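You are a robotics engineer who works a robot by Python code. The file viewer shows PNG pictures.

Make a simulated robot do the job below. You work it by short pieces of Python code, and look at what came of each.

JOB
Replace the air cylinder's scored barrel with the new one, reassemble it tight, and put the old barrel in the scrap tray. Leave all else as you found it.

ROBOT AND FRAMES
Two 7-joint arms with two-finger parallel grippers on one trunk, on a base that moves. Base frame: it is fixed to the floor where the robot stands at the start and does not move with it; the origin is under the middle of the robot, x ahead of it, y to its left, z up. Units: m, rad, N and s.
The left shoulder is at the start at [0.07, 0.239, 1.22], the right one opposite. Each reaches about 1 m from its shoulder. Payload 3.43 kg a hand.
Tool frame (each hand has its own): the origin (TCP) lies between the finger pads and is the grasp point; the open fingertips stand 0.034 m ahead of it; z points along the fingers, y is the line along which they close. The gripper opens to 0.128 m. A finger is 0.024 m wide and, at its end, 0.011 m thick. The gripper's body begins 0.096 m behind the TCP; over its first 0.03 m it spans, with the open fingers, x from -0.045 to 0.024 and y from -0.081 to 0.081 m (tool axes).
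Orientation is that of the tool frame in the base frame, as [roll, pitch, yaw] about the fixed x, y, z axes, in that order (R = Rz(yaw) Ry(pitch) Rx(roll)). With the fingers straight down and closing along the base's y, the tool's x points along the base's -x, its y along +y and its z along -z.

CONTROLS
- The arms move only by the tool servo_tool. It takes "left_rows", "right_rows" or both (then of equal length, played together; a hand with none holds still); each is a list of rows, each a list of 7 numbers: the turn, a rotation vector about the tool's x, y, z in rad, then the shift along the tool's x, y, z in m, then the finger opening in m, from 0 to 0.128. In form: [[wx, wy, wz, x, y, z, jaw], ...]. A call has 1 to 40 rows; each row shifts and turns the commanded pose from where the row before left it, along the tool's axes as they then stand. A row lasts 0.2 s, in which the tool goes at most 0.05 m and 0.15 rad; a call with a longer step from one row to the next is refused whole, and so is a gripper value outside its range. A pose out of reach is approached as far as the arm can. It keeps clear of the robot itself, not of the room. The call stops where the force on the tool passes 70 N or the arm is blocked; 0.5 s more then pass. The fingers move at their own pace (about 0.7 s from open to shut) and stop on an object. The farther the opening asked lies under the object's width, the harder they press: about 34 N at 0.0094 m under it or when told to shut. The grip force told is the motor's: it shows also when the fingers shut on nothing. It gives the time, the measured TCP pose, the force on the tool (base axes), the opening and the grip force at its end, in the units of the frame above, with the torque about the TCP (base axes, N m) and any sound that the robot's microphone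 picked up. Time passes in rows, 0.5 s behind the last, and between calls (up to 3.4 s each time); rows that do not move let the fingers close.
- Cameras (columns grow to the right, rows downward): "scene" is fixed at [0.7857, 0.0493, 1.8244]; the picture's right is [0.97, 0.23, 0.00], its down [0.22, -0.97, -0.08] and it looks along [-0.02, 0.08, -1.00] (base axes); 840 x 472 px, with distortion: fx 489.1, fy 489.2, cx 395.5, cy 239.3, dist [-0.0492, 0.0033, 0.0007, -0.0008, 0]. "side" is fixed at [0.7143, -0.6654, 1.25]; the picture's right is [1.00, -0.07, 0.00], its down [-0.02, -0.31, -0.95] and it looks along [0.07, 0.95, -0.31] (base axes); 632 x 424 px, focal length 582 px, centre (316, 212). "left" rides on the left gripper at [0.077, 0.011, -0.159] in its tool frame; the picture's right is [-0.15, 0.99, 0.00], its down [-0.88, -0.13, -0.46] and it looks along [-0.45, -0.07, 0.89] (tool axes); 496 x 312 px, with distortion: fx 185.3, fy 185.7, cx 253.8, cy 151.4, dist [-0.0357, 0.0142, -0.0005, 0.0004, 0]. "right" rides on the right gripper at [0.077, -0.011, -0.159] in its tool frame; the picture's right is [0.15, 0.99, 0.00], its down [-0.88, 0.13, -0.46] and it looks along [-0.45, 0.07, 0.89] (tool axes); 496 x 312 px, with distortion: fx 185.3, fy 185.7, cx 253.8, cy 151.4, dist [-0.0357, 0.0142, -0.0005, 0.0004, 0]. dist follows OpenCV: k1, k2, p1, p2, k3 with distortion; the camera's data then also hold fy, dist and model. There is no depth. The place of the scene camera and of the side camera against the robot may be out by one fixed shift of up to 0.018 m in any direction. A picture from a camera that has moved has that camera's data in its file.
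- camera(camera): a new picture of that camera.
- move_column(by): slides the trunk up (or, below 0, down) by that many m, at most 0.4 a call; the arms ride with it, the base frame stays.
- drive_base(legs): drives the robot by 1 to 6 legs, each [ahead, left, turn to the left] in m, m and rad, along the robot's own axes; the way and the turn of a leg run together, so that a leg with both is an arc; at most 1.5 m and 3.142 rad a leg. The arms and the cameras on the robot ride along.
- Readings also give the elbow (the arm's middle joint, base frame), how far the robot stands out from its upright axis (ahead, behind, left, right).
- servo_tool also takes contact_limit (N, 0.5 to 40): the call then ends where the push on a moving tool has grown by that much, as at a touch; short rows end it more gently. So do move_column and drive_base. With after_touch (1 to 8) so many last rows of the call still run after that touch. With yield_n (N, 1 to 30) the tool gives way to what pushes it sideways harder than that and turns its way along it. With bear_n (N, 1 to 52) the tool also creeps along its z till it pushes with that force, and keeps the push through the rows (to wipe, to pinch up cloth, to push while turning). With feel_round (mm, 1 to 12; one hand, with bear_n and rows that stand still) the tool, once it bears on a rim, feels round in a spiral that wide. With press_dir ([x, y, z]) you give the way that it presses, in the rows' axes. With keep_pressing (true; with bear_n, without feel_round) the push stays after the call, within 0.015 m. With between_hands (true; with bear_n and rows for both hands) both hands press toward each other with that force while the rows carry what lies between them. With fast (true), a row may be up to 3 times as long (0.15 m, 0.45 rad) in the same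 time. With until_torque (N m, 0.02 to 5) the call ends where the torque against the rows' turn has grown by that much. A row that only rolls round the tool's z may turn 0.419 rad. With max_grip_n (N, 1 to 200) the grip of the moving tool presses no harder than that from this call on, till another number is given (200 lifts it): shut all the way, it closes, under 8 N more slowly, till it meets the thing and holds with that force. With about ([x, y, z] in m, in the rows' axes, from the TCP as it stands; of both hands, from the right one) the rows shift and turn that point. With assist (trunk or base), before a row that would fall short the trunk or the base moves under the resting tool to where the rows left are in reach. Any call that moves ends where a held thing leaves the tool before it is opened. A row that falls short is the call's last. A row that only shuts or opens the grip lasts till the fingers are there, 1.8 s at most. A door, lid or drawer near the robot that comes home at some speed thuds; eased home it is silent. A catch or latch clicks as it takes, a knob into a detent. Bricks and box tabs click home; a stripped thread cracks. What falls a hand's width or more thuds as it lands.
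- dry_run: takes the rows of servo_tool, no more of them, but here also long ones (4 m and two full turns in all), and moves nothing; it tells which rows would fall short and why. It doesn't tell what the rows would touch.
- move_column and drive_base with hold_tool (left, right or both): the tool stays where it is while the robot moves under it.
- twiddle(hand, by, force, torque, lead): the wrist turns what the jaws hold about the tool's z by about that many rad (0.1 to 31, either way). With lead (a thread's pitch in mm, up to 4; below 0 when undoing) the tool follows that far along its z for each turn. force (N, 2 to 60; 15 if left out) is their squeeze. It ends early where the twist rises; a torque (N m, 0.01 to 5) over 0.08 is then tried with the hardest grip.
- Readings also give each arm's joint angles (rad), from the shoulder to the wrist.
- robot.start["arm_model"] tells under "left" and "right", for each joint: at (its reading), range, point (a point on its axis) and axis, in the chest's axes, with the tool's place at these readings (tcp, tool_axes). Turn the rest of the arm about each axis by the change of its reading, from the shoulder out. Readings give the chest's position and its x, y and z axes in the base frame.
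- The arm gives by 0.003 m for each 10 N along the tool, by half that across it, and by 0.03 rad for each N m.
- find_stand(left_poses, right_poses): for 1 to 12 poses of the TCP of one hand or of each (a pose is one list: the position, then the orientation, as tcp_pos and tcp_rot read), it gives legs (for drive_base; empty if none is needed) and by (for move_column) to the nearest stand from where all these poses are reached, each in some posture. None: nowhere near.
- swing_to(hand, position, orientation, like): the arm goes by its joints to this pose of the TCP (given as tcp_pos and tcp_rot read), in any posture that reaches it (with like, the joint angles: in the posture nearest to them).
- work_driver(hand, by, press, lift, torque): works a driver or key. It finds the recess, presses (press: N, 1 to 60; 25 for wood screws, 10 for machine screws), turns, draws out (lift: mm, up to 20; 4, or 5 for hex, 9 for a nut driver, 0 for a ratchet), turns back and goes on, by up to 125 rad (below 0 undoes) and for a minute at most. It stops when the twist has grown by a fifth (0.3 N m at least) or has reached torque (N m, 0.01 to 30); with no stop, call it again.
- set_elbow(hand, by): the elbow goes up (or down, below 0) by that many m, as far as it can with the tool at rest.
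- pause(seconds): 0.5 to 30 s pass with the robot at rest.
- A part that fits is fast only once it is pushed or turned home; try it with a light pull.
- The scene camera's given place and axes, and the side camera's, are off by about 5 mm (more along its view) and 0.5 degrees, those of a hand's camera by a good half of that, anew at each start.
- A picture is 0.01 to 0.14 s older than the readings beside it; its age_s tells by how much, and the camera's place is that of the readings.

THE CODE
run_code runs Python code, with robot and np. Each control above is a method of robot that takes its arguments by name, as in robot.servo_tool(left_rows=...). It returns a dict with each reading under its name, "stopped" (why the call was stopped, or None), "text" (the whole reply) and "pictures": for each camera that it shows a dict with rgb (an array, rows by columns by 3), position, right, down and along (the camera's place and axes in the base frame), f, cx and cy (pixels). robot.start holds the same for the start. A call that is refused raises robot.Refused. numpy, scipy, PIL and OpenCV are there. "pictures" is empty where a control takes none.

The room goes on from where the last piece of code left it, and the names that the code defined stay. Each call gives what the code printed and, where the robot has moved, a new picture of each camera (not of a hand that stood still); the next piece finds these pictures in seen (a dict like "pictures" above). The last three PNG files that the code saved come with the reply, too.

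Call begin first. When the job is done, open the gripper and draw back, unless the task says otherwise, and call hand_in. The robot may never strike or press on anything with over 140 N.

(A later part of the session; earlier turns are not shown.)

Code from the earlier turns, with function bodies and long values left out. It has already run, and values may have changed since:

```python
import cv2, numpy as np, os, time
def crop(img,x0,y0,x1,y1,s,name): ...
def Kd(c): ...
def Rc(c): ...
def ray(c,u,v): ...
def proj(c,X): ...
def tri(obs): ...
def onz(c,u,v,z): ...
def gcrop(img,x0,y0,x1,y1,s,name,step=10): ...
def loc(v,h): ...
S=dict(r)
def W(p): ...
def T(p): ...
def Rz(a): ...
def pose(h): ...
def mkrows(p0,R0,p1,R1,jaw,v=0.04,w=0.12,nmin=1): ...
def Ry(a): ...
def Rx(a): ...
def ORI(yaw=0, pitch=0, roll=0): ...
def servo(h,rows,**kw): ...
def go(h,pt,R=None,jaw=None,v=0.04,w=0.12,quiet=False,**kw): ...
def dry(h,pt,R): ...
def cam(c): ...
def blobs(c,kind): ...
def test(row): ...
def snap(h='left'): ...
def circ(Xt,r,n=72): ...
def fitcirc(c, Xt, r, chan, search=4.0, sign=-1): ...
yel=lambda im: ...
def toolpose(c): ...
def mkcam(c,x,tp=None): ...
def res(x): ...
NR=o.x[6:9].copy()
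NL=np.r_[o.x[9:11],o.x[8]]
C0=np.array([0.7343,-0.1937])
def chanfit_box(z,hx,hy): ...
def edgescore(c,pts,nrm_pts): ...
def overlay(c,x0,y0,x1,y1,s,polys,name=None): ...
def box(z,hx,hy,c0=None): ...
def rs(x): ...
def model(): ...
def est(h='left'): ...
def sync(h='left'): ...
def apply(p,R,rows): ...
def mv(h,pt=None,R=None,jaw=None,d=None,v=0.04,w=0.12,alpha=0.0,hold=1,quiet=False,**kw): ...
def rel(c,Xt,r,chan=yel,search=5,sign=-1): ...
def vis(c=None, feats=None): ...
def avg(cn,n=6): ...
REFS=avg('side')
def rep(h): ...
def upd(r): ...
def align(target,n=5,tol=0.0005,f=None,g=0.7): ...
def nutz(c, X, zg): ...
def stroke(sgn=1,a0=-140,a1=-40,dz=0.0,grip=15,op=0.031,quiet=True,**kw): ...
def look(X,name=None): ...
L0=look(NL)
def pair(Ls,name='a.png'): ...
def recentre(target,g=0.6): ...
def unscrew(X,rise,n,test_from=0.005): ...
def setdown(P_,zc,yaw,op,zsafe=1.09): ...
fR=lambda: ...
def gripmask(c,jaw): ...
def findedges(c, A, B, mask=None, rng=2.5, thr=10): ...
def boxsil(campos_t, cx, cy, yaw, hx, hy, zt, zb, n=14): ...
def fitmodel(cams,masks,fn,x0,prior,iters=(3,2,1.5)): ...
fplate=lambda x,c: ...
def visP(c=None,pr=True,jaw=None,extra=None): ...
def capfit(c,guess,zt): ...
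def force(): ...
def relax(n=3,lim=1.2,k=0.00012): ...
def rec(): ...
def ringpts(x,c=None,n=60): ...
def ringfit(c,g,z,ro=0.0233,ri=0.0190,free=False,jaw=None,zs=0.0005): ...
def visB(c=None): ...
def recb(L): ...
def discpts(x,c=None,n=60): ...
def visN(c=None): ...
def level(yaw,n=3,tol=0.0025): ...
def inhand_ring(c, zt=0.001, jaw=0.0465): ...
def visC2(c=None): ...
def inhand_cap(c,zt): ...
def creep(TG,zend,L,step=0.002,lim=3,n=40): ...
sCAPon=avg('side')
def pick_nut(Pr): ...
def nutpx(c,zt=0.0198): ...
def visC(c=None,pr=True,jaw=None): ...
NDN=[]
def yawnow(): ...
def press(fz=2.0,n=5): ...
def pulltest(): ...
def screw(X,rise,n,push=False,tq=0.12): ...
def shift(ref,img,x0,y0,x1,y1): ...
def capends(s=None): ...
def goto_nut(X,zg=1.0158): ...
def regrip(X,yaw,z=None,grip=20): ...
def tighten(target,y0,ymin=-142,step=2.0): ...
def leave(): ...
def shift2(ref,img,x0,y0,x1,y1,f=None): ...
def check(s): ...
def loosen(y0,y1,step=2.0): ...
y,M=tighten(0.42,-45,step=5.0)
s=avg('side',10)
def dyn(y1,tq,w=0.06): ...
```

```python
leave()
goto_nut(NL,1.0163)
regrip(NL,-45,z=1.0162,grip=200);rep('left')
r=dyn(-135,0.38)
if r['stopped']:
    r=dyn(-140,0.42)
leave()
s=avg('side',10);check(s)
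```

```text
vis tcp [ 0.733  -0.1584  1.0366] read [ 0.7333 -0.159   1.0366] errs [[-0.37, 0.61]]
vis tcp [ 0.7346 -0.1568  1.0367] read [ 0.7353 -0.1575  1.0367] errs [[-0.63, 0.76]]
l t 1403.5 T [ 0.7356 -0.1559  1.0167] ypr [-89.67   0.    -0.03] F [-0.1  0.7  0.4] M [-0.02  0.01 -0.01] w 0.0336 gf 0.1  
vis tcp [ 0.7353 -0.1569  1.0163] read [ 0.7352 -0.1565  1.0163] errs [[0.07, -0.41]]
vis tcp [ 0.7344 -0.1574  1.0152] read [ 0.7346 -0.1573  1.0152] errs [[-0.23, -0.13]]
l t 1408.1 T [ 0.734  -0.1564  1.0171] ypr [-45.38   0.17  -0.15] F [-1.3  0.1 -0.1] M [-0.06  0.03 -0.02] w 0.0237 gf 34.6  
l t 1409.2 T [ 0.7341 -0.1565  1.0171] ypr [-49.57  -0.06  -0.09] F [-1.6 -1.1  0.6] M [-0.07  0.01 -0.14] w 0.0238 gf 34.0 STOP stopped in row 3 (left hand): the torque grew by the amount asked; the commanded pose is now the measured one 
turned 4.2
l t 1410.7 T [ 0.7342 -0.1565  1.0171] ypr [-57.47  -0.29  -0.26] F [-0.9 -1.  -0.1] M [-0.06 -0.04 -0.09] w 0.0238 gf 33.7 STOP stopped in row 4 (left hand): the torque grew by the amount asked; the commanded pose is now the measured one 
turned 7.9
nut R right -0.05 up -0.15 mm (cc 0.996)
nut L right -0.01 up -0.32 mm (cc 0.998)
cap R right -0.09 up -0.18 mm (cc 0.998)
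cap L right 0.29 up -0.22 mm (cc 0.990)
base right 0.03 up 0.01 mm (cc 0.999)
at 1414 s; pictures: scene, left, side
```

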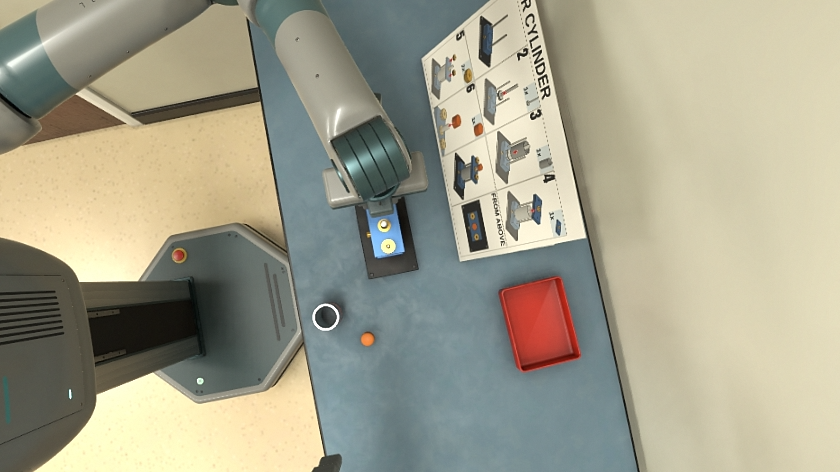

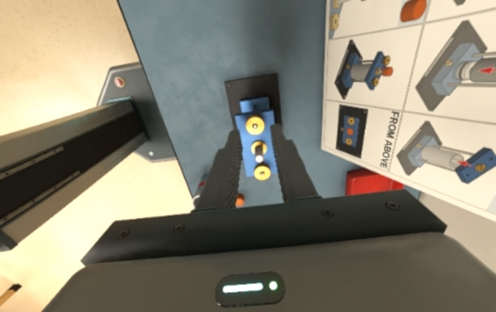

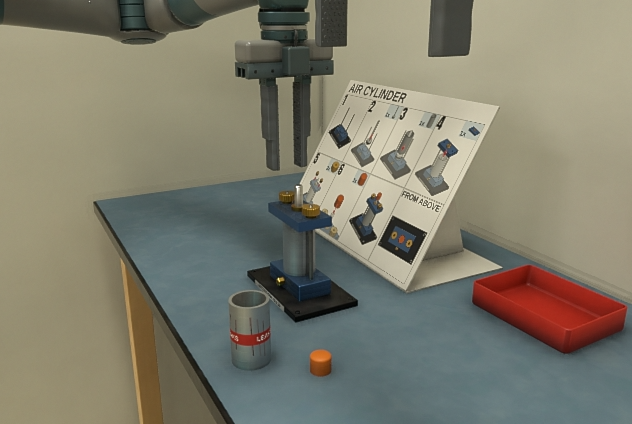

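```python
def snug(X,tq,y1=-105,step=10):
    goto_nut(X,1.0163)
    regrip(X,-45,z=1.0162,grip=200)
    y=-45;log=[]
    while y>y1:
        y-=step
        M0=np.mean([upd(robot.pause(seconds=0.5))['left_wrist_torque'][2] for i in range(2)])
        r=mv('left',R=ORI(y),w=0.06,hold=0,until_torque=max(0.05,tq-M0),quiet=True)
        log.append((round(M0,2),round(yawnow(),1),S['left_wrist_torque'][2],S['left_grip_width'],bool(r['stopped'])))
        if S['_heard']: print('HEARD',S['_heard']);break
        if r['stopped']: break
    print([tuple(map(float,l)) for l in log])
snug(NL,0.48);leave()
snug(NR,0.48);leave()
s=avg('side',10);check(s)
```

```text
vis tcp [ 0.7339 -0.1574  1.0379] read [ 0.7339 -0.1574  1.0379] errs [[-0.01, -0.01]]
l t 1418.5 T [ 0.7336 -0.1582  1.0144] ypr [-89.79   0.11   0.03] F [ 0.5 -0.4  0.7] M [ 0.01  0.03 -0.02] w 0.0344 gf 0.0  
vis tcp [ 0.7337 -0.1578  1.0144] read [ 0.7342 -0.157   1.0144] errs [[-0.51, -0.82]]
vis tcp [ 0.7342 -0.1574  1.0141] read [ 0.7341 -0.1575  1.0141] errs [[0.16, 0.08]]
[(-0.02, -54.6, 0.28, 0.0236, 0.0), (0.16, -64.5, 0.37, 0.0239, 0.0), (0.2, -74.5, 0.27, 0.0236, 0.0), (0.12, -84.6, 0.08, 0.0233, 0.0), (0.03, -94.3, 0.4, 0.0233, 0.0), (0.16, -104.2, 0.28, 0.0238, 0.0)]
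vis tcp [ 0.7334 -0.2304  1.0369] read [ 0.7343 -0.2297  1.0369] errs [[-0.95, -0.68]]
vis tcp [ 0.7345 -0.2304  1.0354] read [ 0.7351 -0.2292  1.0354] errs [[-0.62, -1.22]]
l t 1448.2 T [ 0.7357 -0.2321  1.0183] ypr [-89.96  -0.11  -0.15] F [ 0.6  0.1 -0.9] M [-0.04 -0.02  0.03] w 0.0339 gf 0.0  
vis tcp [ 0.7351 -0.2312  1.0181] read [ 0.7356 -0.2313  1.0181] errs [[-0.48, 0.03]]
vis tcp [ 0.7337 -0.2306  1.0166] read [ 0.7336 -0.2309  1.0166] errs [[0.03, 0.28]]
[(0.02, -54.4, 0.17, 0.024, 0.0), (0.14, -64.8, 0.11, 0.0236, 0.0), (0.07, -73.9, 0.39, 0.0234, 0.0), (0.16, -84.1, 0.28, 0.024, 0.0), (0.11, -94.7, 0.12, 0.0238, 0.0), (0.12, -104.4, 0.32, 0.0233, 0.0)]
nut R right -0.17 up -0.31 mm (cc 0.996)
nut L right 0.06 up -0.38 mm (cc 0.998)
cap R right -0.06 up -0.31 mm (cc 0.999)
cap L right 0.33 up -0.28 mm (cc 0.990)
base right 0.00 up -0.13 mm (cc 0.999)
at 1470 s; pictures: scene, left, side
```

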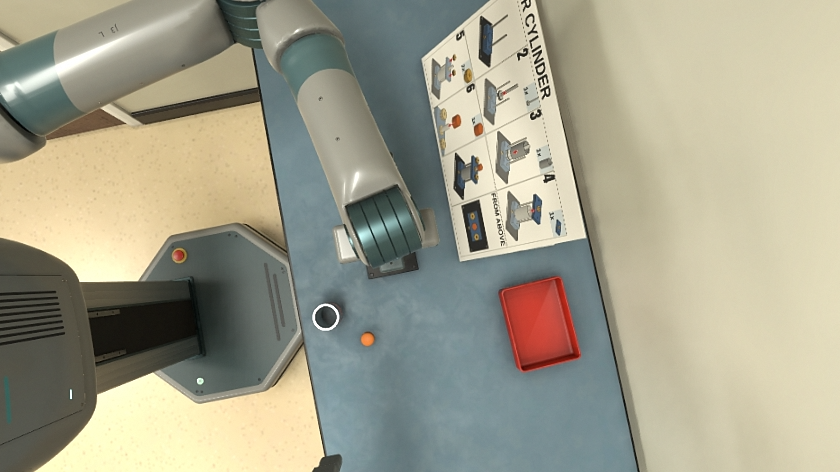

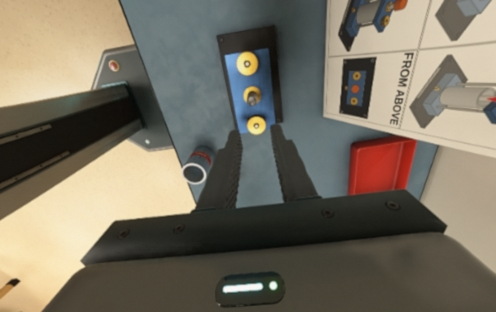

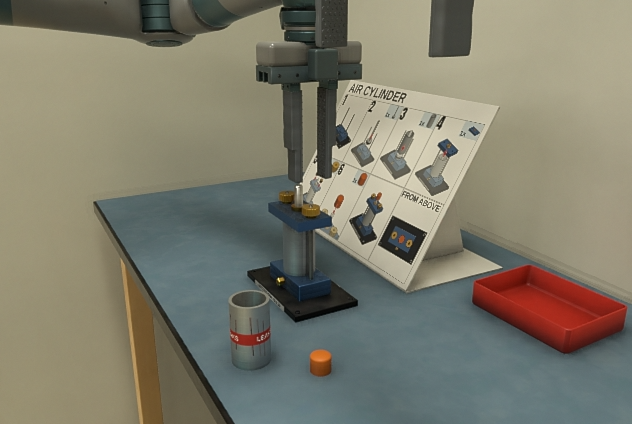

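```python
goto_nut(NR,1.0163)
regrip(NR,-135,z=1.0162,grip=200);rep('left')
y=-135;log=[]
for k in range(16):
    y+=3.3
    r=mv('left',R=ORI(y),hold=2,quiet=True)
    log.append((round(yawnow(),1),S['left_wrist_torque'][2],S['left_grip_width']))
print([tuple(map(float,l)) for l in log])
```

```text
vis tcp [ 0.7344 -0.2318  1.0341] read [ 0.7339 -0.2319  1.0341] errs [[0.49, 0.11]]
vis tcp [ 0.7339 -0.2301  1.0362] read [ 0.7341 -0.2306  1.0362] errs [[-0.27, 0.49]]
l t 1474.6 T [ 0.7337 -0.2294  1.017 ] ypr [-89.96   0.06   0.44] F [ 0.5 -0.2 -0.2] M [-0.02  0.01  0.01] w 0.034 gf 0.0  
vis tcp [ 0.7347 -0.2305  1.0163] read [ 0.7355 -0.23    1.0163] errs [[-0.82, -0.48]]
l t 1479.0 T [ 0.7328 -0.2317  1.0172] ypr [-134.99    0.11   -0.03] F [-1.1 -0.1 -0. ] M [-0.04  0.04  0.02] w 0.0233 gf 34.0  
[(-132.2, -0.22, 0.0233), (-129.2, -0.23, 0.0233), (-125.4, -0.14, 0.0234), (-122.4, -0.33, 0.0234), (-119.2, -0.36, 0.0234), (-115.9, -0.35, 0.0234), (-112.5, -0.31, 0.0234), (-109.4, -0.34, 0.0234), (-106.2, -0.32, 0.0234), (-102.8, -0.32, 0.0234), (-99.5, -0.33, 0.0235), (-96.1, -0.29, 0.0237), (-92.7, -0.3, 0.0238), (-89.4, -0.27, 0.0237), (-85.8, -0.22, 0.0237), (-82.3, -0.23, 0.0237)]
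at 1491 s; pictures: scene, left, side
```

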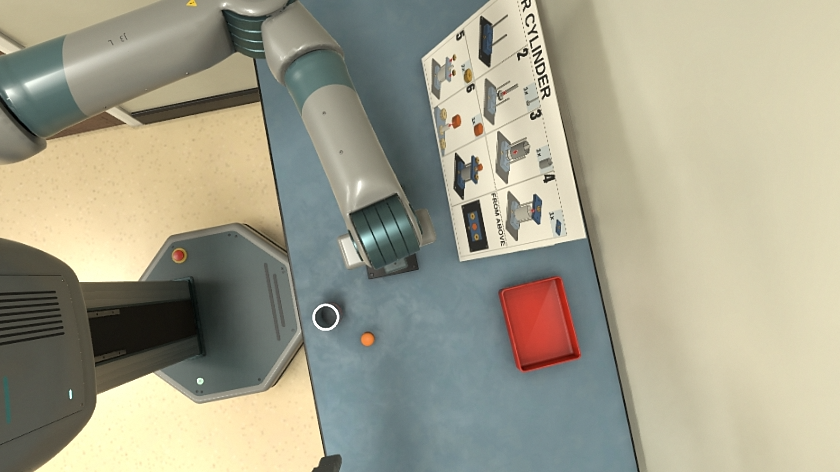

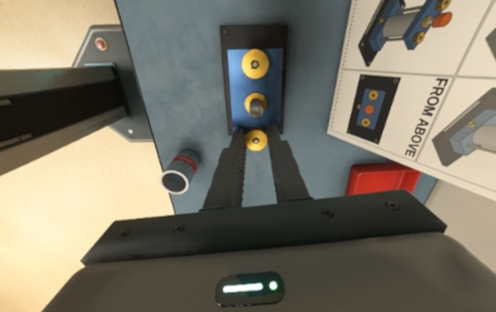

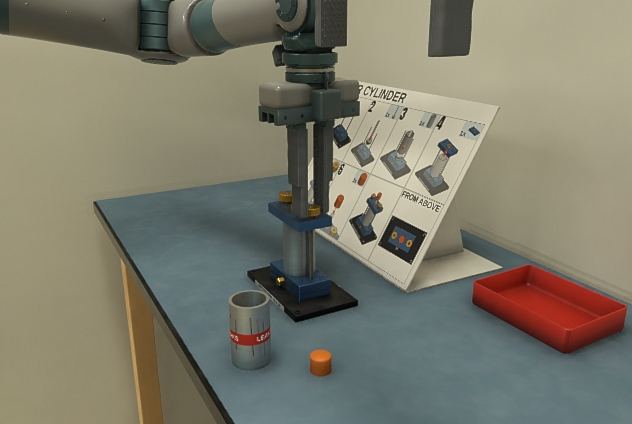

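```python
def backoff(y,y1,step=3.3,stop=0.06):
    log=[];low=0
    while y+step<=y1:
        y+=step
        r=mv('left',R=ORI(y),hold=2,quiet=True)
        M=S['left_wrist_torque'][2]; log.append((round(yawnow(),1),M,S['left_grip_width']))
        if S['_heard']: print('HEARD',S['_heard'])
        low=low+1 if -M<stop else 0
        if low>=3: break
    print([tuple(map(float,l)) for l in log]); return y,low>=3
y,done=backoff(y,-40)
for k in range(3):
    if done: break
    regrip(NR,-138,z=1.0162,grip=200)
    y,done=backoff(-138,-40)
print(done,y)
s=avg('side',10);capends(s)
```

```text
[(-79.3, -0.18, 0.0237), (-76.0, -0.11, 0.0233), (-72.4, 0.0, 0.0235), (-69.4, -0.18, 0.0234), (-66.3, -0.28, 0.0234), (-63.0, -0.28, 0.0234), (-59.7, -0.23, 0.0234), (-56.3, -0.31, 0.0234), (-53.1, -0.24, 0.0234), (-49.9, -0.25, 0.0235), (-46.5, -0.29, 0.0235), (-43.1, -0.27, 0.0235)]
[(-135.1, -0.23, 0.0234), (-132.0, -0.25, 0.0234), (-128.7, -0.25, 0.0234), (-125.3, -0.31, 0.0234), (-122.0, -0.26, 0.0234), (-118.5, -0.25, 0.0234), (-115.4, -0.25, 0.0234), (-112.1, -0.25, 0.0234), (-108.9, -0.2, 0.0234), (-105.3, -0.21, 0.0234), (-102.3, -0.23, 0.0234), (-98.7, -0.21, 0.0234), (-95.6, -0.23, 0.0234), (-92.5, -0.19, 0.0234), (-89.2, -0.17, 0.0234), (-85.6, -0.23, 0.0234), (-82.5, -0.24, 0.0234), (-79.2, -0.23, 0.0234), (-75.6, -0.24, 0.0234), (-72.5, -0.22, 0.0234), (-68.9, -0.17, 0.0234), (-66.1, -0.2, 0.0234), (-62.6, -0.21, 0.0234), (-59.3, -0.19, 0.0234), (-56.2, -0.16, 0.0234), (-52.5, -0.17, 0.0234), (-49.3, -0.15, 0.0234), (-46.4, -0.16, 0.0234), (-42.6, -0.15, 0.0234)]
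[(-134.9, -0.24, 0.0232), (-131.8, -0.18, 0.0232), (-128.6, -0.16, 0.0232), (-125.2, -0.13, 0.0232), (-121.8, -0.1, 0.0232), (-118.4, -0.15, 0.0232), (-115.4, -0.17, 0.0232), (-112.0, -0.14, 0.0232), (-108.5, -0.12, 0.0232), (-105.3, -0.14, 0.0232), (-102.0, -0.13, 0.0232), (-98.7, -0.11, 0.0232), (-95.5, -0.13, 0.0232), (-92.1, -0.13, 0.0232), (-88.7, -0.1, 0.0232), (-85.5, -0.14, 0.0232), (-82.0, -0.11, 0.0232), (-78.9, -0.13, 0.0232), (-75.6, -0.11, 0.0232), (-72.4, -0.07, 0.0232), (-68.9, -0.07, 0.0232), (-65.6, -0.11, 0.0232), (-62.3, -0.08, 0.0232), (-59.0, -0.06, 0.0232), (-55.6, -0.07, 0.0232), (-52.4, -0.06, 0.0232), (-49.0, -0.09, 0.0232), (-45.7, -0.04, 0.0232), (-42.5, -0.08, 0.0232)]
[(-135.0, -0.11, 0.0236), (-131.6, -0.05, 0.0236), (-128.2, -0.08, 0.0236), (-125.1, -0.06, 0.0236), (-121.6, -0.07, 0.0236), (-118.4, -0.07, 0.0236), (-115.2, -0.03, 0.0236), (-111.7, -0.02, 0.0236), (-108.4, -0.04, 0.0236)]
True -108.29999999999998
cap rise mm: right end (np.float64(0.36), np.float64(0.999)) (np.float64(0.29), np.float64(0.996)) left end (np.float64(-0.65), np.float64(0.996))
at 1565 s; pictures: scene, left, side
```

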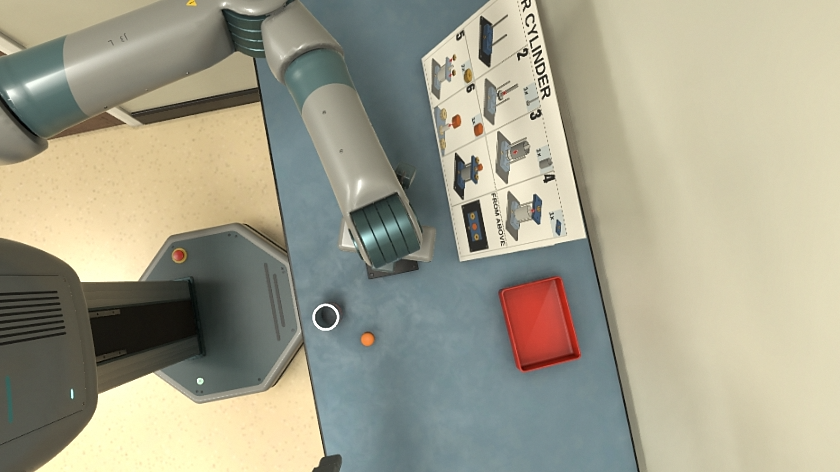

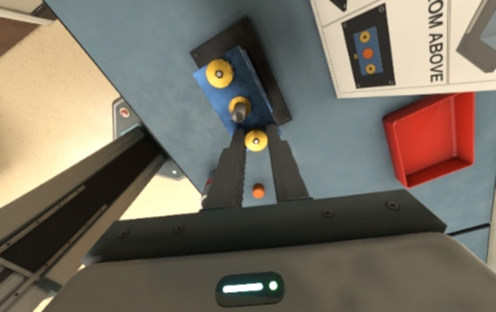

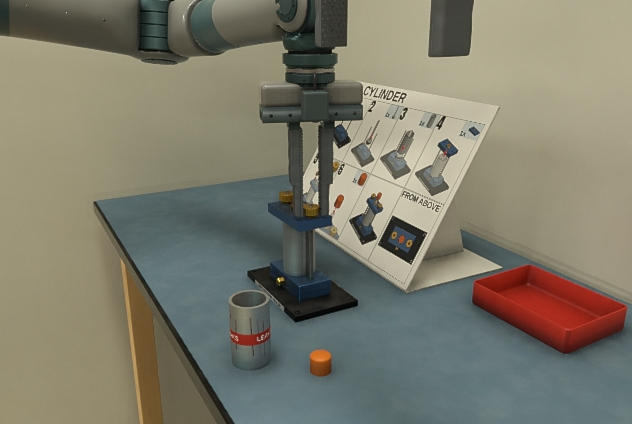

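```python
def forward(y,y1,step=3.3,stop=0.4):
    log=[]
    while y-step>=y1:
        y-=step
        r=mv('left',R=ORI(y),hold=2,quiet=True)
        M=S['left_wrist_torque'][2]; log.append((round(yawnow(),1),M,S['left_grip_width']))
        if S['_heard']: print('HEARD',S['_heard']);break
        if M>stop: break
    print([tuple(map(float,l)) for l in log]); return y
leave()
goto_nut(NL,1.0163)
regrip(NL,-40,z=1.0162,grip=200)
y=forward(-40,-140)
s=avg('side',10);capends(s)
```

```text
vis tcp [ 0.7342 -0.1559  1.0368] read [ 0.7337 -0.1564  1.0368] errs [[0.47, 0.54]]
vis tcp [ 0.7334 -0.1571  1.0373] read [ 0.7333 -0.1563  1.0373] errs [[0.12, -0.77]]
vis tcp [ 0.7336 -0.1575  1.036 ] read [ 0.7338 -0.1571  1.036 ] errs [[-0.26, -0.37]]
l t 1575.7 T [ 0.7325 -0.1585  1.0182] ypr [-89.9   -0.11  -0.09] F [-0.1  0.   0. ] M [-0.02 -0.    0.03] w 0.0344 gf 0.1  
vis tcp [ 0.7332 -0.1573  1.0185] read [ 0.7338 -0.1581  1.0185] errs [[-0.6, 0.8]]
vis tcp [ 0.7342 -0.1572  1.0179] read [ 0.7336 -0.1569  1.0179] errs [[0.68, -0.29]]
[(-43.0, 0.23, 0.0237), (-46.0, 0.25, 0.0237), (-49.4, 0.28, 0.0237), (-52.6, 0.23, 0.0237), (-56.1, 0.28, 0.0237), (-59.4, 0.28, 0.0237), (-62.4, 0.24, 0.0237), (-65.7, 0.23, 0.0237), (-69.0, 0.26, 0.0237), (-72.4, 0.33, 0.0237), (-75.7, 0.35, 0.0239), (-79.1, 0.29, 0.0239), (-82.6, 0.24, 0.0239), (-86.1, 0.1, 0.0237), (-89.3, 0.13, 0.0235), (-92.6, 0.16, 0.023), (-95.3, 0.28, 0.0229), (-98.6, 0.41, 0.023)]
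cap rise mm: right end (np.float64(0.29), np.float64(0.999)) (np.float64(0.29), np.float64(0.997)) left end (np.float64(-0.58), np.float64(0.998))
at 1594 s; pictures: scene, left, side
```

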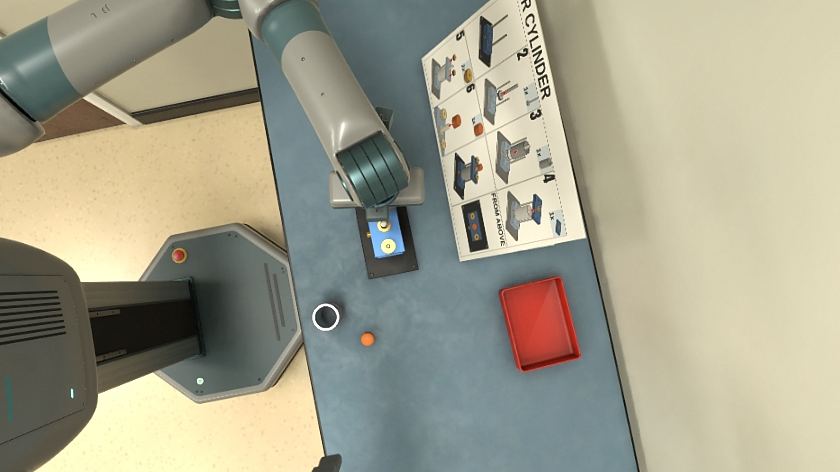

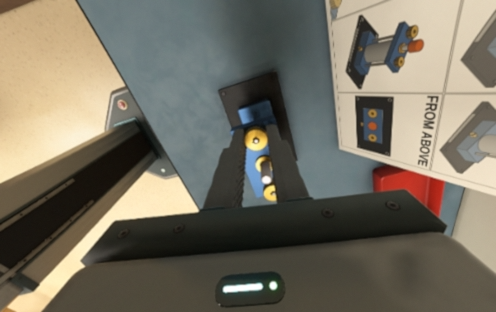

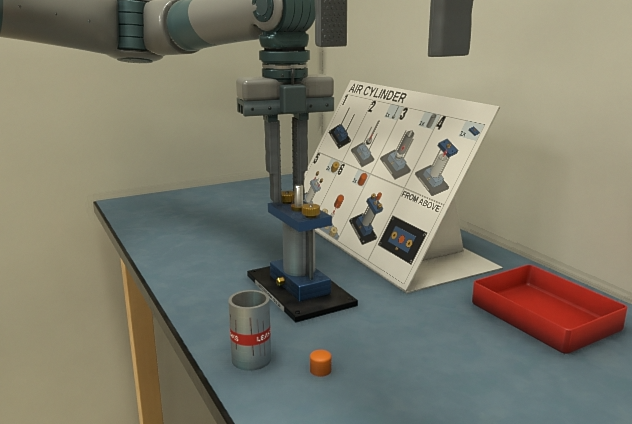

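```python
y=forward(y,-112,stop=0.6)
y,done=backoff(y,-40,stop=0.0)
s=avg('side',10);capends(s)
```

```text
[(-101.9, 0.35, 0.0235), (-105.2, 0.35, 0.0235), (-108.7, 0.28, 0.0235)]
[(-106.4, -0.17, 0.0235), (-103.4, -0.18, 0.0235), (-99.8, -0.16, 0.0234), (-96.6, -0.12, 0.0234), (-93.4, -0.16, 0.0233), (-90.1, -0.19, 0.0233), (-86.8, -0.22, 0.0233), (-83.5, -0.17, 0.0233), (-80.3, -0.21, 0.0233), (-76.9, -0.23, 0.0233), (-73.5, -0.18, 0.0233), (-70.3, -0.21, 0.0233), (-67.1, -0.19, 0.0233), (-63.7, -0.22, 0.0233), (-60.3, -0.24, 0.0233), (-57.0, -0.12, 0.0233), (-53.7, -0.2, 0.0233), (-50.3, -0.15, 0.0233), (-47.2, -0.16, 0.0233), (-43.7, -0.13, 0.0233), (-40.5, -0.15, 0.0233)]
cap rise mm: right end (np.float64(0.22), np.float64(0.999)) (np.float64(0.36), np.float64(0.997)) left end (np.float64(0.15), np.float64(0.989))
at 1611 s; pictures: scene, left, side
```

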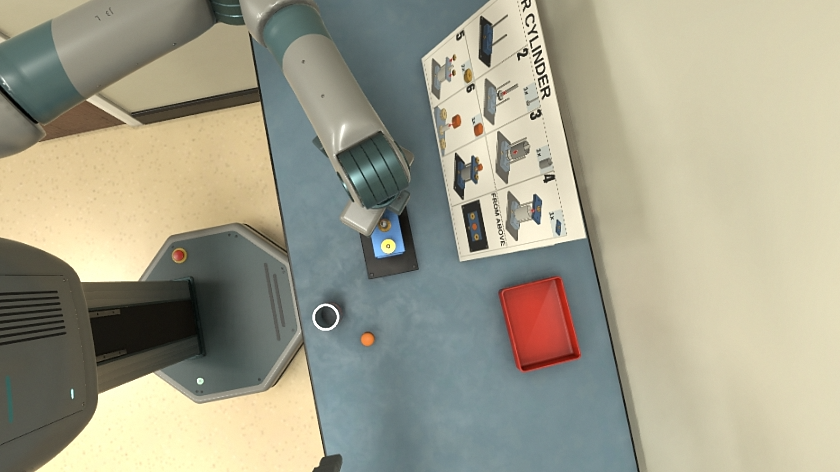

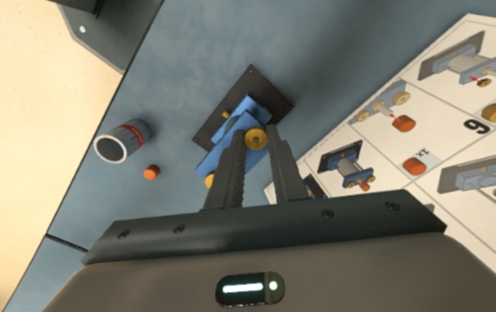

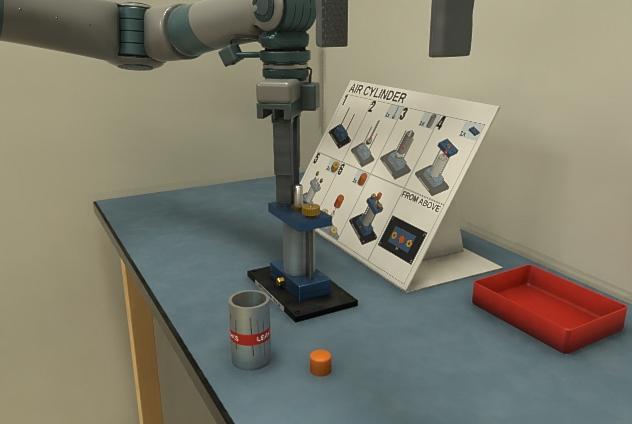

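```python
leave()
goto_nut(NR,1.0165)
riseR,st=unscrew(NR,0.0003,8,test_from=1);print(st,riseR)
leave();capends()
goto_nut(NL,1.0163)
regrip(NL,-40,z=1.0162,grip=200)
y=forward(-40,-142,stop=0.38)
s=avg('side',10);capends(s)
```

```text
vis tcp [ 0.7343 -0.2309  1.0355] read [ 0.7345 -0.2308  1.0355] errs [[-0.17, -0.15]]
l t 1619.6 T [ 0.735  -0.2291  1.0152] ypr [-90.13   0.23  -0.09] F [ 0.1 -0.8 -0.6] M [ 0.02 -0.01 -0.02] w 0.0338 gf 0.1  
vis tcp [ 0.7348 -0.2297  1.0162] read [ 0.7348 -0.229   1.0162] errs [[0.02, -0.75]]
vis tcp [ 0.735  -0.2302  1.0163] read [ 0.7352 -0.23    1.0163] errs [[-0.14, -0.22]]
rise 0.58 e [-1.1 -0.2 -0.9] F [ 2.6 -1.5 -0.7] M -0.03 w 0.0238 None
rise 0.86 e [ 0.4 -0.2  1.3] F [ 5.4 -1.   0.3] M -0.09 w 0.0242 None
rise 1.13 e [-0.   1.7 -1. ] F [ 2.  -1.8  2.1] M -0.04 w 0.0239 None
rise 1.41 e [ 1.2 -1.8  1. ] F [-1.5  1.4  2.4] M -0.06 w 0.0238 None
rise 1.69 e [0.4 0.2 0. ] F [ 2.6 -1.7  1.4] M -0.03 w 0.0241 None
rise 1.97 e [0.7 0.6 0.9] F [-1.7  1.1  0.1] M 0.0 w 0.0243 None
rise 2.24 e [-0.7  0.4  1.1] F [ 3.2 -0.1  0.4] M -0.02 w 0.0236 None
rise 2.58 e [1.4 0.2 1. ] F [-2.  -1.4  0. ] M 0.0 w 0.0238 None
more 0.0025777777777777782
cap rise mm: right end (np.float64(2.18), np.float64(0.979)) (np.float64(2.47), np.float64(0.996)) left end (np.float64(-0.22), np.float64(0.996))
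vis tcp [ 0.7338 -0.157   1.0361] read [ 0.7351 -0.1572  1.0361] errs [[-1.27, 0.27]]
l t 1680.0 T [ 0.7338 -0.1582  1.0154] ypr [-89.79   0.06  -0.15] F [ 0.5 -0.8  0.5] M [-0.05  0.02  0.02] w 0.0339 gf 0.0  
vis tcp [ 0.7333 -0.1576  1.016 ] read [ 0.7333 -0.1573  1.016 ] errs [[-0.02, -0.3]]
vis tcp [ 0.7343 -0.1572  1.016 ] read [ 0.7339 -0.1572  1.016 ] errs [[0.38, 0.01]]
[(-43.1, 0.04, 0.0232), (-46.6, 0.06, 0.0232), (-50.0, 0.05, 0.0232), (-53.2, 0.05, 0.0232), (-56.4, 0.09, 0.0232), (-59.8, 0.02, 0.0232), (-63.0, 0.04, 0.0232), (-66.4, 0.05, 0.0232), (-69.7, 0.03, 0.0232), (-72.9, 0.04, 0.0232), (-76.4, 0.06, 0.0232), (-79.6, 0.06, 0.0232), (-82.9, 0.04, 0.0232), (-86.1, 0.05, 0.0232), (-89.4, 0.05, 0.0232), (-92.7, 0.04, 0.0232), (-95.8, 0.29, 0.0232), (-98.8, 0.39, 0.0233)]
cap rise mm: right end (np.float64(2.18), np.float64(0.979)) (np.float64(2.39), np.float64(0.994)) left end (np.float64(-0.8), np.float64(0.996))
at 1698 s; pictures: scene, left, side
```

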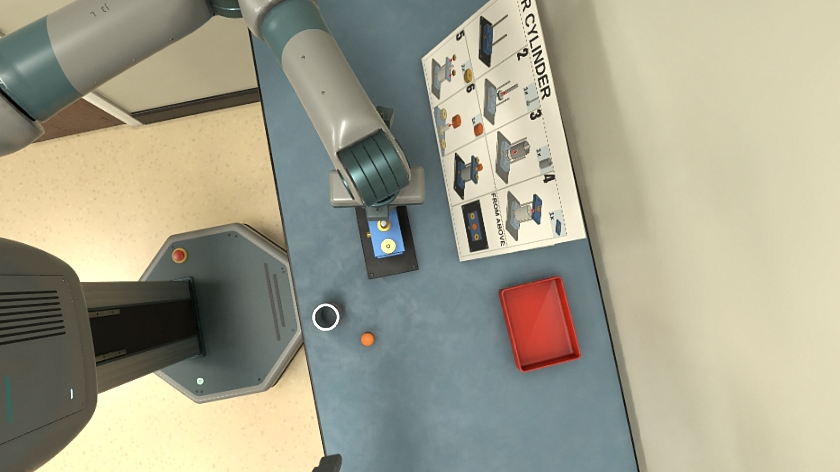

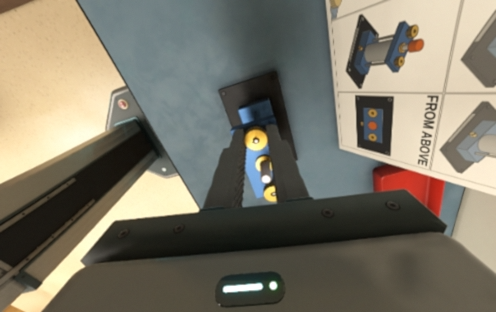

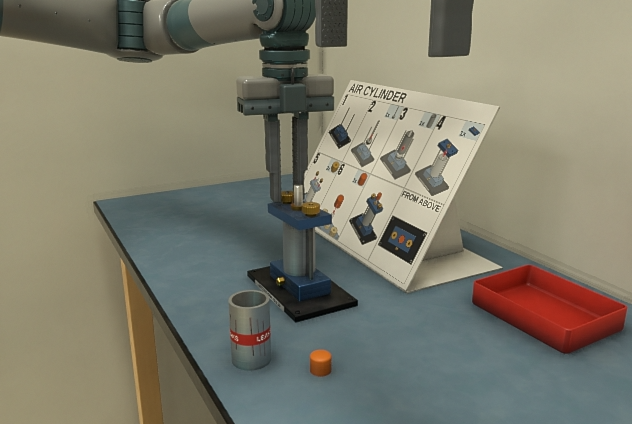

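```python
y,done=backoff(y,-45,step=2.0,stop=0.0)
s=avg('side',10);capends(s)
```

```text
[(-97.7, -0.03, 0.0233), (-95.7, -0.06, 0.0233), (-93.7, -0.08, 0.0233), (-91.9, -0.06, 0.0233), (-89.9, -0.06, 0.0233), (-88.0, -0.02, 0.0233), (-85.7, -0.04, 0.0233), (-83.8, -0.07, 0.0233), (-81.9, -0.01, 0.0233), (-79.8, -0.07, 0.0232), (-77.8, -0.02, 0.0232), (-75.9, -0.05, 0.0232), (-73.7, -0.05, 0.0232), (-71.9, -0.01, 0.0232), (-69.8, -0.06, 0.0232), (-67.7, -0.03, 0.0232), (-65.8, -0.02, 0.0232), (-63.8, -0.03, 0.0232), (-61.9, -0.04, 0.0232), (-59.8, -0.04, 0.0232), (-57.9, -0.03, 0.0232), (-55.8, -0.06, 0.0232), (-53.8, -0.02, 0.0232), (-51.7, 0.01, 0.0232), (-49.6, 0.0, 0.0232), (-47.5, -0.02, 0.0232), (-45.9, -0.01, 0.0232)]
cap rise mm: right end (np.float64(2.18), np.float64(0.979)) (np.float64(2.54), np.float64(0.996)) left end (np.float64(0.07), np.float64(0.994))
at 1718 s; pictures: scene, left, side
```

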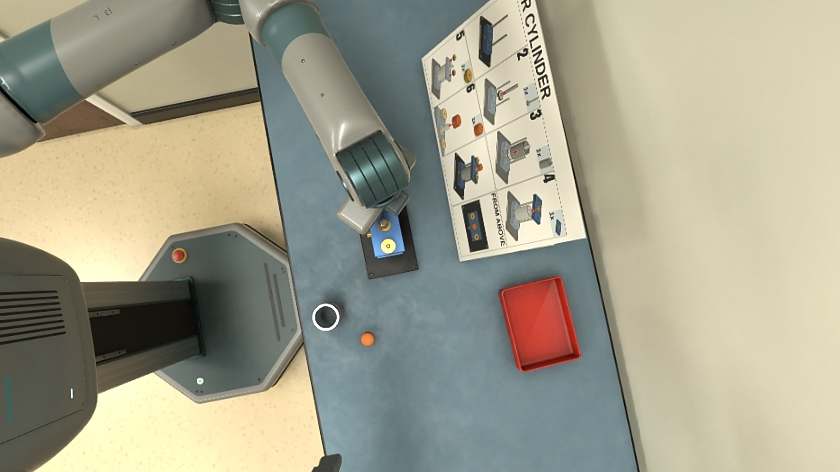

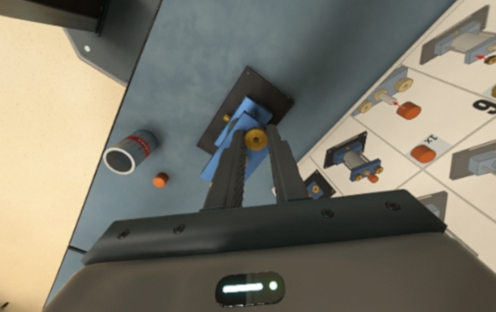

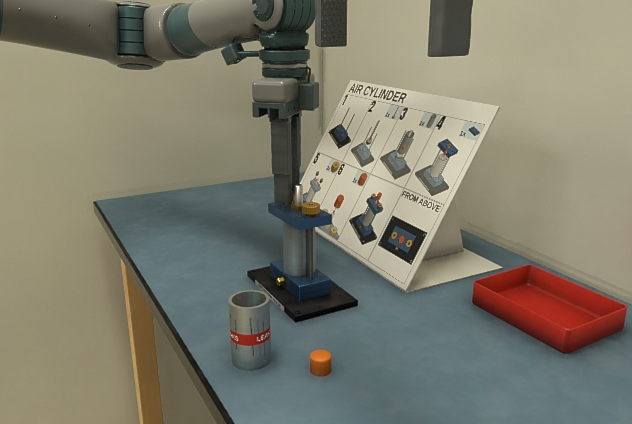

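```python
SOUNDS=[]
_upd0=upd
def upd(r):
    _upd0(r)
    if r.get('heard'): SOUNDS.append((r['time_s'],r['heard'])); print('HEARD',r['heard'])
    return r
riseL,st=unscrew(NL,0.0,4,test_from=1);print(st)
leave();capends()
mv('left',[C0[0],C0[1],1.066],ORI(-90),jaw=0.028,alpha=0.5,quiet=True,v=0.02)
mv('left',[C0[0],C0[1],1.052],v=0.008,alpha=0.5,quiet=True)
align(C0,f=visP,n=3,tol=0.0006)
z=T(est()[0])[2]
r=mv('left',d=[0,0,1.020-z],v=0.003,contact_limit=3)
align(C0,f=visP,n=3,tol=0.0006)
r=mv('left',d=[0,0,-0.012],v=0.001,contact_limit=3)
for k in range(10):
    mv('left',d=[0,0,-0.001],hold=2)
    if force()[2]>24: break
upd(robot.pause(seconds=2));rep('left')
s=avg('side',6);capends(s)
mv('left',d=[0,0,0.012],v=0.002)
mv('left',d=[0,0,0.045],v=0.012,alpha=0.6)
upd(robot.pause(seconds=3))
s=avg('side',10);capends(s);check(s)
```

```text
rise 0.28 e [-0.9  1.  -0.3] F [-0.8  0.5  0. ] M -0.05 w 0.0239 None
rise 0.56 e [-1.1  0.2  0.7] F [ 2.6 -1.8 -0.5] M -0.02 w 0.0242 None
rise 0.83 e [0.1 0.6 0.6] F [ 1.8 -0.2  2.4] M -0.01 w 0.0236 None
rise 1.11 e [ 1.2 -0.7 -0. ] F [-0.3  0.7 -0.1] M 0.0 w 0.024 None
more
cap rise mm: right end (np.float64(-0.07), np.float64(1.0)) (np.float64(0.0), np.float64(0.996)) left end (np.float64(0.0), np.float64(0.996))
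visP [ 0.7335 -0.1946  1.0519] read [ 0.7338 -0.1945  1.0519] yaw -0.04 58 0.13
visP [ 0.7352 -0.1941  1.0519] read [ 0.7352 -0.1936  1.0519] yaw 0.04 59 0.14
visP [ 0.7347 -0.1941  1.0511] read [ 0.7347 -0.194   1.0511] yaw 0.07 57 0.13
l t 1753.0 T [ 0.7346 -0.1928  1.022 ] ypr [-89.9    0.06   0.26] F [ 0.6  0.2 -0.1] M [-0.01  0.01  0.01] w 0.0282 gf 0.0  
visP [ 0.7336 -0.1935  1.0211] read [ 0.7342 -0.1938  1.0211] yaw 0.04 55 0.12
visP [ 0.734  -0.1936  1.021 ] read [ 0.7344 -0.1942  1.021 ] yaw -0.11 56 0.11
l t 1756.6 T [ 0.7358 -0.193   1.0119] ypr [-89.96   0.11  -0.15] F [0.8 0.2 0.5] M [ 0.01 -0.02 -0.01] w 0.0282 gf 0.0 STOP stopped in row 12 (left hand): the force on the tool changed by as much as was asked; the commanded pose now l 
l t 1757.3 T [ 0.7347 -0.1941  1.0114] ypr [-89.96   0.06   0.21] F [0.6 0.9 2.5] M [ 0.04  0.   -0.01] w 0.0281 gf 0.0  
l t 1758.0 T [ 0.7349 -0.1942  1.0113] ypr [-89.96   0.06   0.09] F [0.3 1.2 4.6] M [ 0.02  0.05 -0.05] w 0.0282 gf 0.1  
l t 1758.7 T [ 0.7351 -0.1939  1.0113] ypr [-90.02   0.06  -0.03] F [-0.   0.4  6.6] M [-0.06  0.11 -0.02] w 0.0282 gf 0.0  
l t 1759.4 T [ 0.7351 -0.1939  1.0113] ypr [-89.9    0.11  -0.03] F [-0.   2.   9.5] M [ 0.02  0.15 -0.02] w 0.0282 gf 0.1  
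l t 1760.1 T [ 0.7351 -0.1939  1.0113] ypr [-89.9    0.06  -0.03] F [-0.5  1.5 11.1] M [-0.    0.12 -0.04] w 0.0282 gf 0.1  
l t 1760.8 T [ 0.7351 -0.1939  1.0113] ypr [-89.9    0.06  -0.03] F [-0.7  1.9 13. ] M [ 0.01  0.14 -0.04] w 0.0282 gf 0.1  
l t 1761.5 T [ 0.735  -0.194   1.0113] ypr [-89.9    0.11  -0.03] F [-0.7  3.  14.9] M [ 0.03  0.17 -0.02] w 0.0282 gf 0.0  
l t 1762.2 T [ 0.7351 -0.1939  1.0113] ypr [-89.9    0.06  -0.03] F [-1.4  1.9 16.9] M [0.02 0.22 0.01] w 0.0282 gf 0.1  
l t 1762.9 T [ 0.7351 -0.1939  1.0113] ypr [-89.9    0.06  -0.03] F [-1.4  1.  18.8] M [0.05 0.23 0.01] w 0.0282 gf 0.0  
l t 1763.6 T [ 0.7351 -0.1939  1.0113] ypr [-89.9    0.06  -0.03] F [-4.1  1.6 21. ] M [0.04 0.17 0.01] w 0.0282 gf 0.0  
l t 1765.6 T [ 0.7351 -0.194   1.0113] ypr [-89.9    0.06  -0.03] F [-4.7  2.  21.9] M [0.03 0.18 0.05] w 0.0282 gf 0.1  
cap rise mm: right end (np.float64(-0.14), np.float64(0.999)) (np.float64(0.0), np.float64(0.997)) left end (np.float64(0.22), np.float64(0.995))
l t 1767.7 T [ 0.7346 -0.193   1.0149] ypr [-89.9    0.11   0.09] F [-0.3  0.3 -0.3] M [ 0.01 -0.01  0.02] w 0.0282 gf 0.1  
l t 1769.0 T [ 0.7339 -0.1937  1.0594] ypr [-89.9    0.11   0.09] F [ 0.5  0.1 -0.5] M [-0.01  0.01  0.02] w 0.0282 gf 0.0  
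cap rise mm: right end (np.float64(-0.07), np.float64(1.0)) (np.float64(0.15), np.float64(0.996)) left end (np.float64(0.22), np.float64(0.996))
nut R right -0.30 up 2.55 mm (cc 0.980)
nut L right 0.24 up 0.51 mm (cc 0.995)
cap R right -0.69 up 0.31 mm (cc 0.982)
cap L right 0.48 up -0.14 mm (cc 0.994)
base right 0.00 up -0.03 mm (cc 0.999)
at 1772 s; pictures: scene, left, side
```

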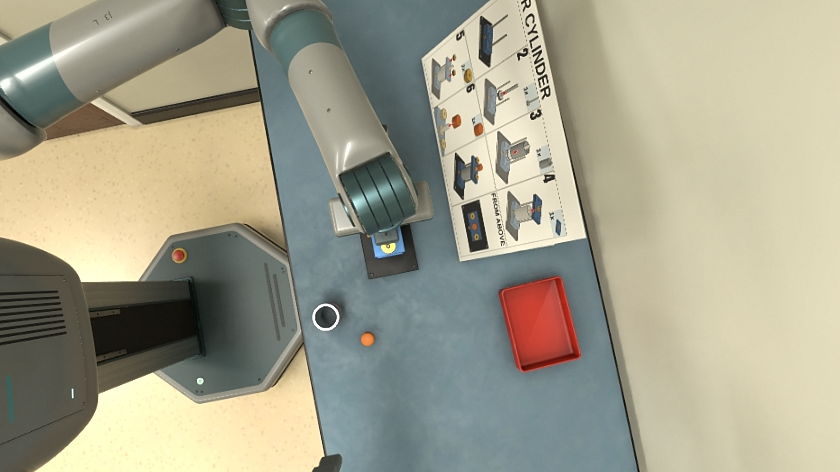

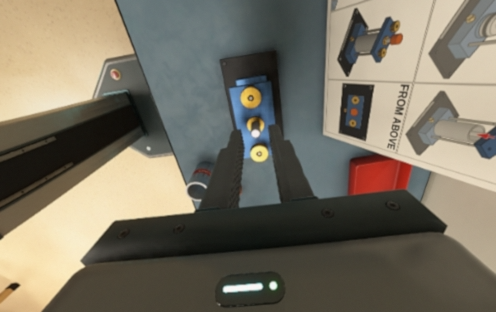

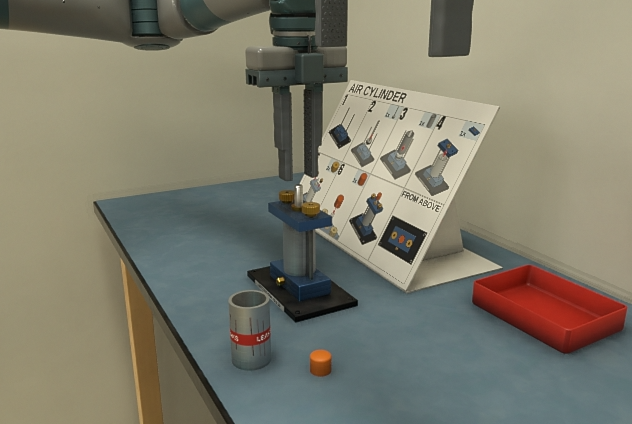

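```python
import inspect
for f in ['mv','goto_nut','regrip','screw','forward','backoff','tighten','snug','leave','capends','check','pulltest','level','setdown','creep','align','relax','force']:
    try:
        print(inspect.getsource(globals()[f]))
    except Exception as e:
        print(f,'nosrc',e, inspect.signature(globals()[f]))
```

```text
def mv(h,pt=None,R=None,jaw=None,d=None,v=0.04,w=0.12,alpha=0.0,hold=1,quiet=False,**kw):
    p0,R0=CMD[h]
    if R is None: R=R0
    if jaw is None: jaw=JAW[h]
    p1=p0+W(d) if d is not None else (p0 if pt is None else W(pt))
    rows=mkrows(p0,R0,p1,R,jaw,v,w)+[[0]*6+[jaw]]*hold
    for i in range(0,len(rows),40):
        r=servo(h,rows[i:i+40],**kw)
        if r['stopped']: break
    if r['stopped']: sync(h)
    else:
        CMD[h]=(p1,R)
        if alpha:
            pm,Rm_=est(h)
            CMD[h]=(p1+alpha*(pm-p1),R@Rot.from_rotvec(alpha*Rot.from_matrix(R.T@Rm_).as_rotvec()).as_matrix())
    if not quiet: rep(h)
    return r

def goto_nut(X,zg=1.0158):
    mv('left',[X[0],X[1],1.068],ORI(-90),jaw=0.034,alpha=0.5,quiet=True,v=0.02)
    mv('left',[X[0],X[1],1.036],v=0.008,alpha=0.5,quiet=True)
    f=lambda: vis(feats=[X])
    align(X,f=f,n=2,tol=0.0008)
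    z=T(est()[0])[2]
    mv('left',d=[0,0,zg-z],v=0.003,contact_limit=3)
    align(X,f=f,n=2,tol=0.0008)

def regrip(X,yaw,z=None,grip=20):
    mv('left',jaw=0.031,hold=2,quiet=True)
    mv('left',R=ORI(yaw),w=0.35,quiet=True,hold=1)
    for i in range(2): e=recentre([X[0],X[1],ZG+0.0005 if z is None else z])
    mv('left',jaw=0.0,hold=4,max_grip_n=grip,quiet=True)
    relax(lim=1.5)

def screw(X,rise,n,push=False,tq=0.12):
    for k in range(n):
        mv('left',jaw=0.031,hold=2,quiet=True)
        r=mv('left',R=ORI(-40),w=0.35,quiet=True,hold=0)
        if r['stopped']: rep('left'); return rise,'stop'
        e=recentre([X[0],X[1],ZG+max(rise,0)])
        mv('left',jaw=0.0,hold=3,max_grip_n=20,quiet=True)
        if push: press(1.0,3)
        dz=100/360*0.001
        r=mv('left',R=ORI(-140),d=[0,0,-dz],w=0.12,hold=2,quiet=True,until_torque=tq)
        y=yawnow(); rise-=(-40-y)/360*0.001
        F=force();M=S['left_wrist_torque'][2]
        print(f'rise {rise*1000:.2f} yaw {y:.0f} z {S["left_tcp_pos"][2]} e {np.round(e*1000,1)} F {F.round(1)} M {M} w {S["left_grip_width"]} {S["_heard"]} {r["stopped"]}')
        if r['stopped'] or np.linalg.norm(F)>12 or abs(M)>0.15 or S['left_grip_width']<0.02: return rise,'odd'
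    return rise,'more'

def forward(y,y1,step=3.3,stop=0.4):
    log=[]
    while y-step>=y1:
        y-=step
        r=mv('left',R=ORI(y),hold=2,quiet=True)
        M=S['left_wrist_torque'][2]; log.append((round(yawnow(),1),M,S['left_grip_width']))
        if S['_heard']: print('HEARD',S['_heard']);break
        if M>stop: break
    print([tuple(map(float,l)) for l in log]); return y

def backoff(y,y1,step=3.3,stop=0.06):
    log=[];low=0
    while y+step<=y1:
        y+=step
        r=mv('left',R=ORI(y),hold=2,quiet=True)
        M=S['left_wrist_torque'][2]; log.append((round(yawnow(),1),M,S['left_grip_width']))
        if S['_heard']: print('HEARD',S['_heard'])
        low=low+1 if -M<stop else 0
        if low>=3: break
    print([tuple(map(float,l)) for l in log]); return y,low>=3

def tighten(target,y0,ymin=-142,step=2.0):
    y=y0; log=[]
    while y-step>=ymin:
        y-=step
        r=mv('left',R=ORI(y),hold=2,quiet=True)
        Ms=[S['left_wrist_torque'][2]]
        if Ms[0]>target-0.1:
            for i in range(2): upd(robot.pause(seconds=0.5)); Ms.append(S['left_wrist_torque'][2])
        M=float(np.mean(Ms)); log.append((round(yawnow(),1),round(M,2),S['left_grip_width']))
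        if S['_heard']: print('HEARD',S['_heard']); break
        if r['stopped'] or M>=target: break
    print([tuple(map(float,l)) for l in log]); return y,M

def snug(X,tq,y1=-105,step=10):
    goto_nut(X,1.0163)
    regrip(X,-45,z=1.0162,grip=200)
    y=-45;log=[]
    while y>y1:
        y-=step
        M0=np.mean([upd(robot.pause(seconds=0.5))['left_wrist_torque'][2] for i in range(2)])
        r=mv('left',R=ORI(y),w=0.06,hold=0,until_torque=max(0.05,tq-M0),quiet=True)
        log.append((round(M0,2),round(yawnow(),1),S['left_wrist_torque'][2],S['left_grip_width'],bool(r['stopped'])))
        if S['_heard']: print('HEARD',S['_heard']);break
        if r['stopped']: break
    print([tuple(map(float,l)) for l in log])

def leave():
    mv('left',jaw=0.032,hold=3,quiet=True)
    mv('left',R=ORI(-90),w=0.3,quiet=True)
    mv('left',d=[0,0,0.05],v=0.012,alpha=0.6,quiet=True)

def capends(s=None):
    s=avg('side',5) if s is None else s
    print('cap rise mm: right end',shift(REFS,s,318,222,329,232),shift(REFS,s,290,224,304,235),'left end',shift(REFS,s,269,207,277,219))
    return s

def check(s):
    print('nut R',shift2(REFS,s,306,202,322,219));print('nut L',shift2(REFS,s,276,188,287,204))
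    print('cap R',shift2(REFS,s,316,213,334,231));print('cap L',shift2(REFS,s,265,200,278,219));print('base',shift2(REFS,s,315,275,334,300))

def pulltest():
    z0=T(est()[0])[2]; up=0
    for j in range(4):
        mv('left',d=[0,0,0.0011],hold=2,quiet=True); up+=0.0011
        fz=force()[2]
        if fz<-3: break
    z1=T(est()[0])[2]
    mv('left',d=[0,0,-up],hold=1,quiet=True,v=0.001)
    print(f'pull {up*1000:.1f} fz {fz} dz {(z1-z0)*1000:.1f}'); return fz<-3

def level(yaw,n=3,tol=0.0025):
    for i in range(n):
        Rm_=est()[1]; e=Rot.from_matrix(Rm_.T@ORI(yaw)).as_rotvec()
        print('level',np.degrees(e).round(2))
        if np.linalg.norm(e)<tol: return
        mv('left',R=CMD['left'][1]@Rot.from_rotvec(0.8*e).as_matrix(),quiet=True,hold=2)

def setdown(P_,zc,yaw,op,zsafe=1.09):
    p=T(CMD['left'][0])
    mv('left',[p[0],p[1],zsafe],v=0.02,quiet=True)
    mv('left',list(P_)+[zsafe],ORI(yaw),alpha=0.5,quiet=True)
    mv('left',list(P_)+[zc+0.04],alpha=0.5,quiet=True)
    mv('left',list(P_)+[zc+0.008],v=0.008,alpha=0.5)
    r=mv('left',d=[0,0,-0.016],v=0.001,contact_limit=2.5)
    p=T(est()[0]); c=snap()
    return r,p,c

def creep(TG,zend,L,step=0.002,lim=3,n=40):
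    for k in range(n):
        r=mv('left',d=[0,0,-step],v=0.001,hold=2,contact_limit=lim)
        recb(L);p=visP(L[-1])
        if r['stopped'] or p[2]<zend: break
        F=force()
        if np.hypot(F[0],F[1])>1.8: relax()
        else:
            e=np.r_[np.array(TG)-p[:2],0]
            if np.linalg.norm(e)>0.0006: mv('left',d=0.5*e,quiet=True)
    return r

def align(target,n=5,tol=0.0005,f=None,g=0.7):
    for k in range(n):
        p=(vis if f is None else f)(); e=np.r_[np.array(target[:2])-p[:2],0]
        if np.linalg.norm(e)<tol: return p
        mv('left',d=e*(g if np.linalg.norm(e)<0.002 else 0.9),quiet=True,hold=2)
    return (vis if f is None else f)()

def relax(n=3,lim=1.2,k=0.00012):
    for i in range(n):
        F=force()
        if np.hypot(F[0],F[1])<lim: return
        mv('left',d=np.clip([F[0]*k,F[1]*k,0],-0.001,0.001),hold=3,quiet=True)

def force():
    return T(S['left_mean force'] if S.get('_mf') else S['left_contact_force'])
at 1772 s; pictures: none, as the robot has not moved
```

```python
s=avg('side',8); check(s); capends(s)
gcrop(s,240,160,360,320,6,'side0.png')
goto_nut(NL,1.0163)
regrip(NL,-40,z=1.0163,grip=200)
rep('left')
y=forward(-40,-140,step=5,stop=0.2)
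capends()
```

```text
nut R right -0.30 up 2.54 mm (cc 0.980)
nut L right 0.22 up 0.51 mm (cc 0.995)
cap R right -0.69 up 0.30 mm (cc 0.982)
cap L right 0.47 up -0.14 mm (cc 0.994)
base right -0.00 up -0.02 mm (cc 0.999)
cap rise mm: right end (np.float64(-0.07), np.float64(1.0)) (np.float64(0.15), np.float64(0.997)) left end (np.float64(0.22), np.float64(0.995))
Traceback (most recent call last):
  File "code85", line 2, in <module>
    gcrop(s,240,160,360,320,6,'side0.png')
    ~~~~~^^^^^^^^^^^^^^^^^^^^^^^^^^^^^^^^^
  File "code2", line 26, in gcrop
    c=cv2.resize(img[y0:y1,x0:x1],None,fx=s,fy=s,interpolation=cv2.INTER_CUBIC).copy()
                 ~~~^^^^^^^^^^^^^
KeyError: (slice(160, 320, None), slice(240, 360, None))
at 1772 s; pictures: none, as the robot has not moved
```

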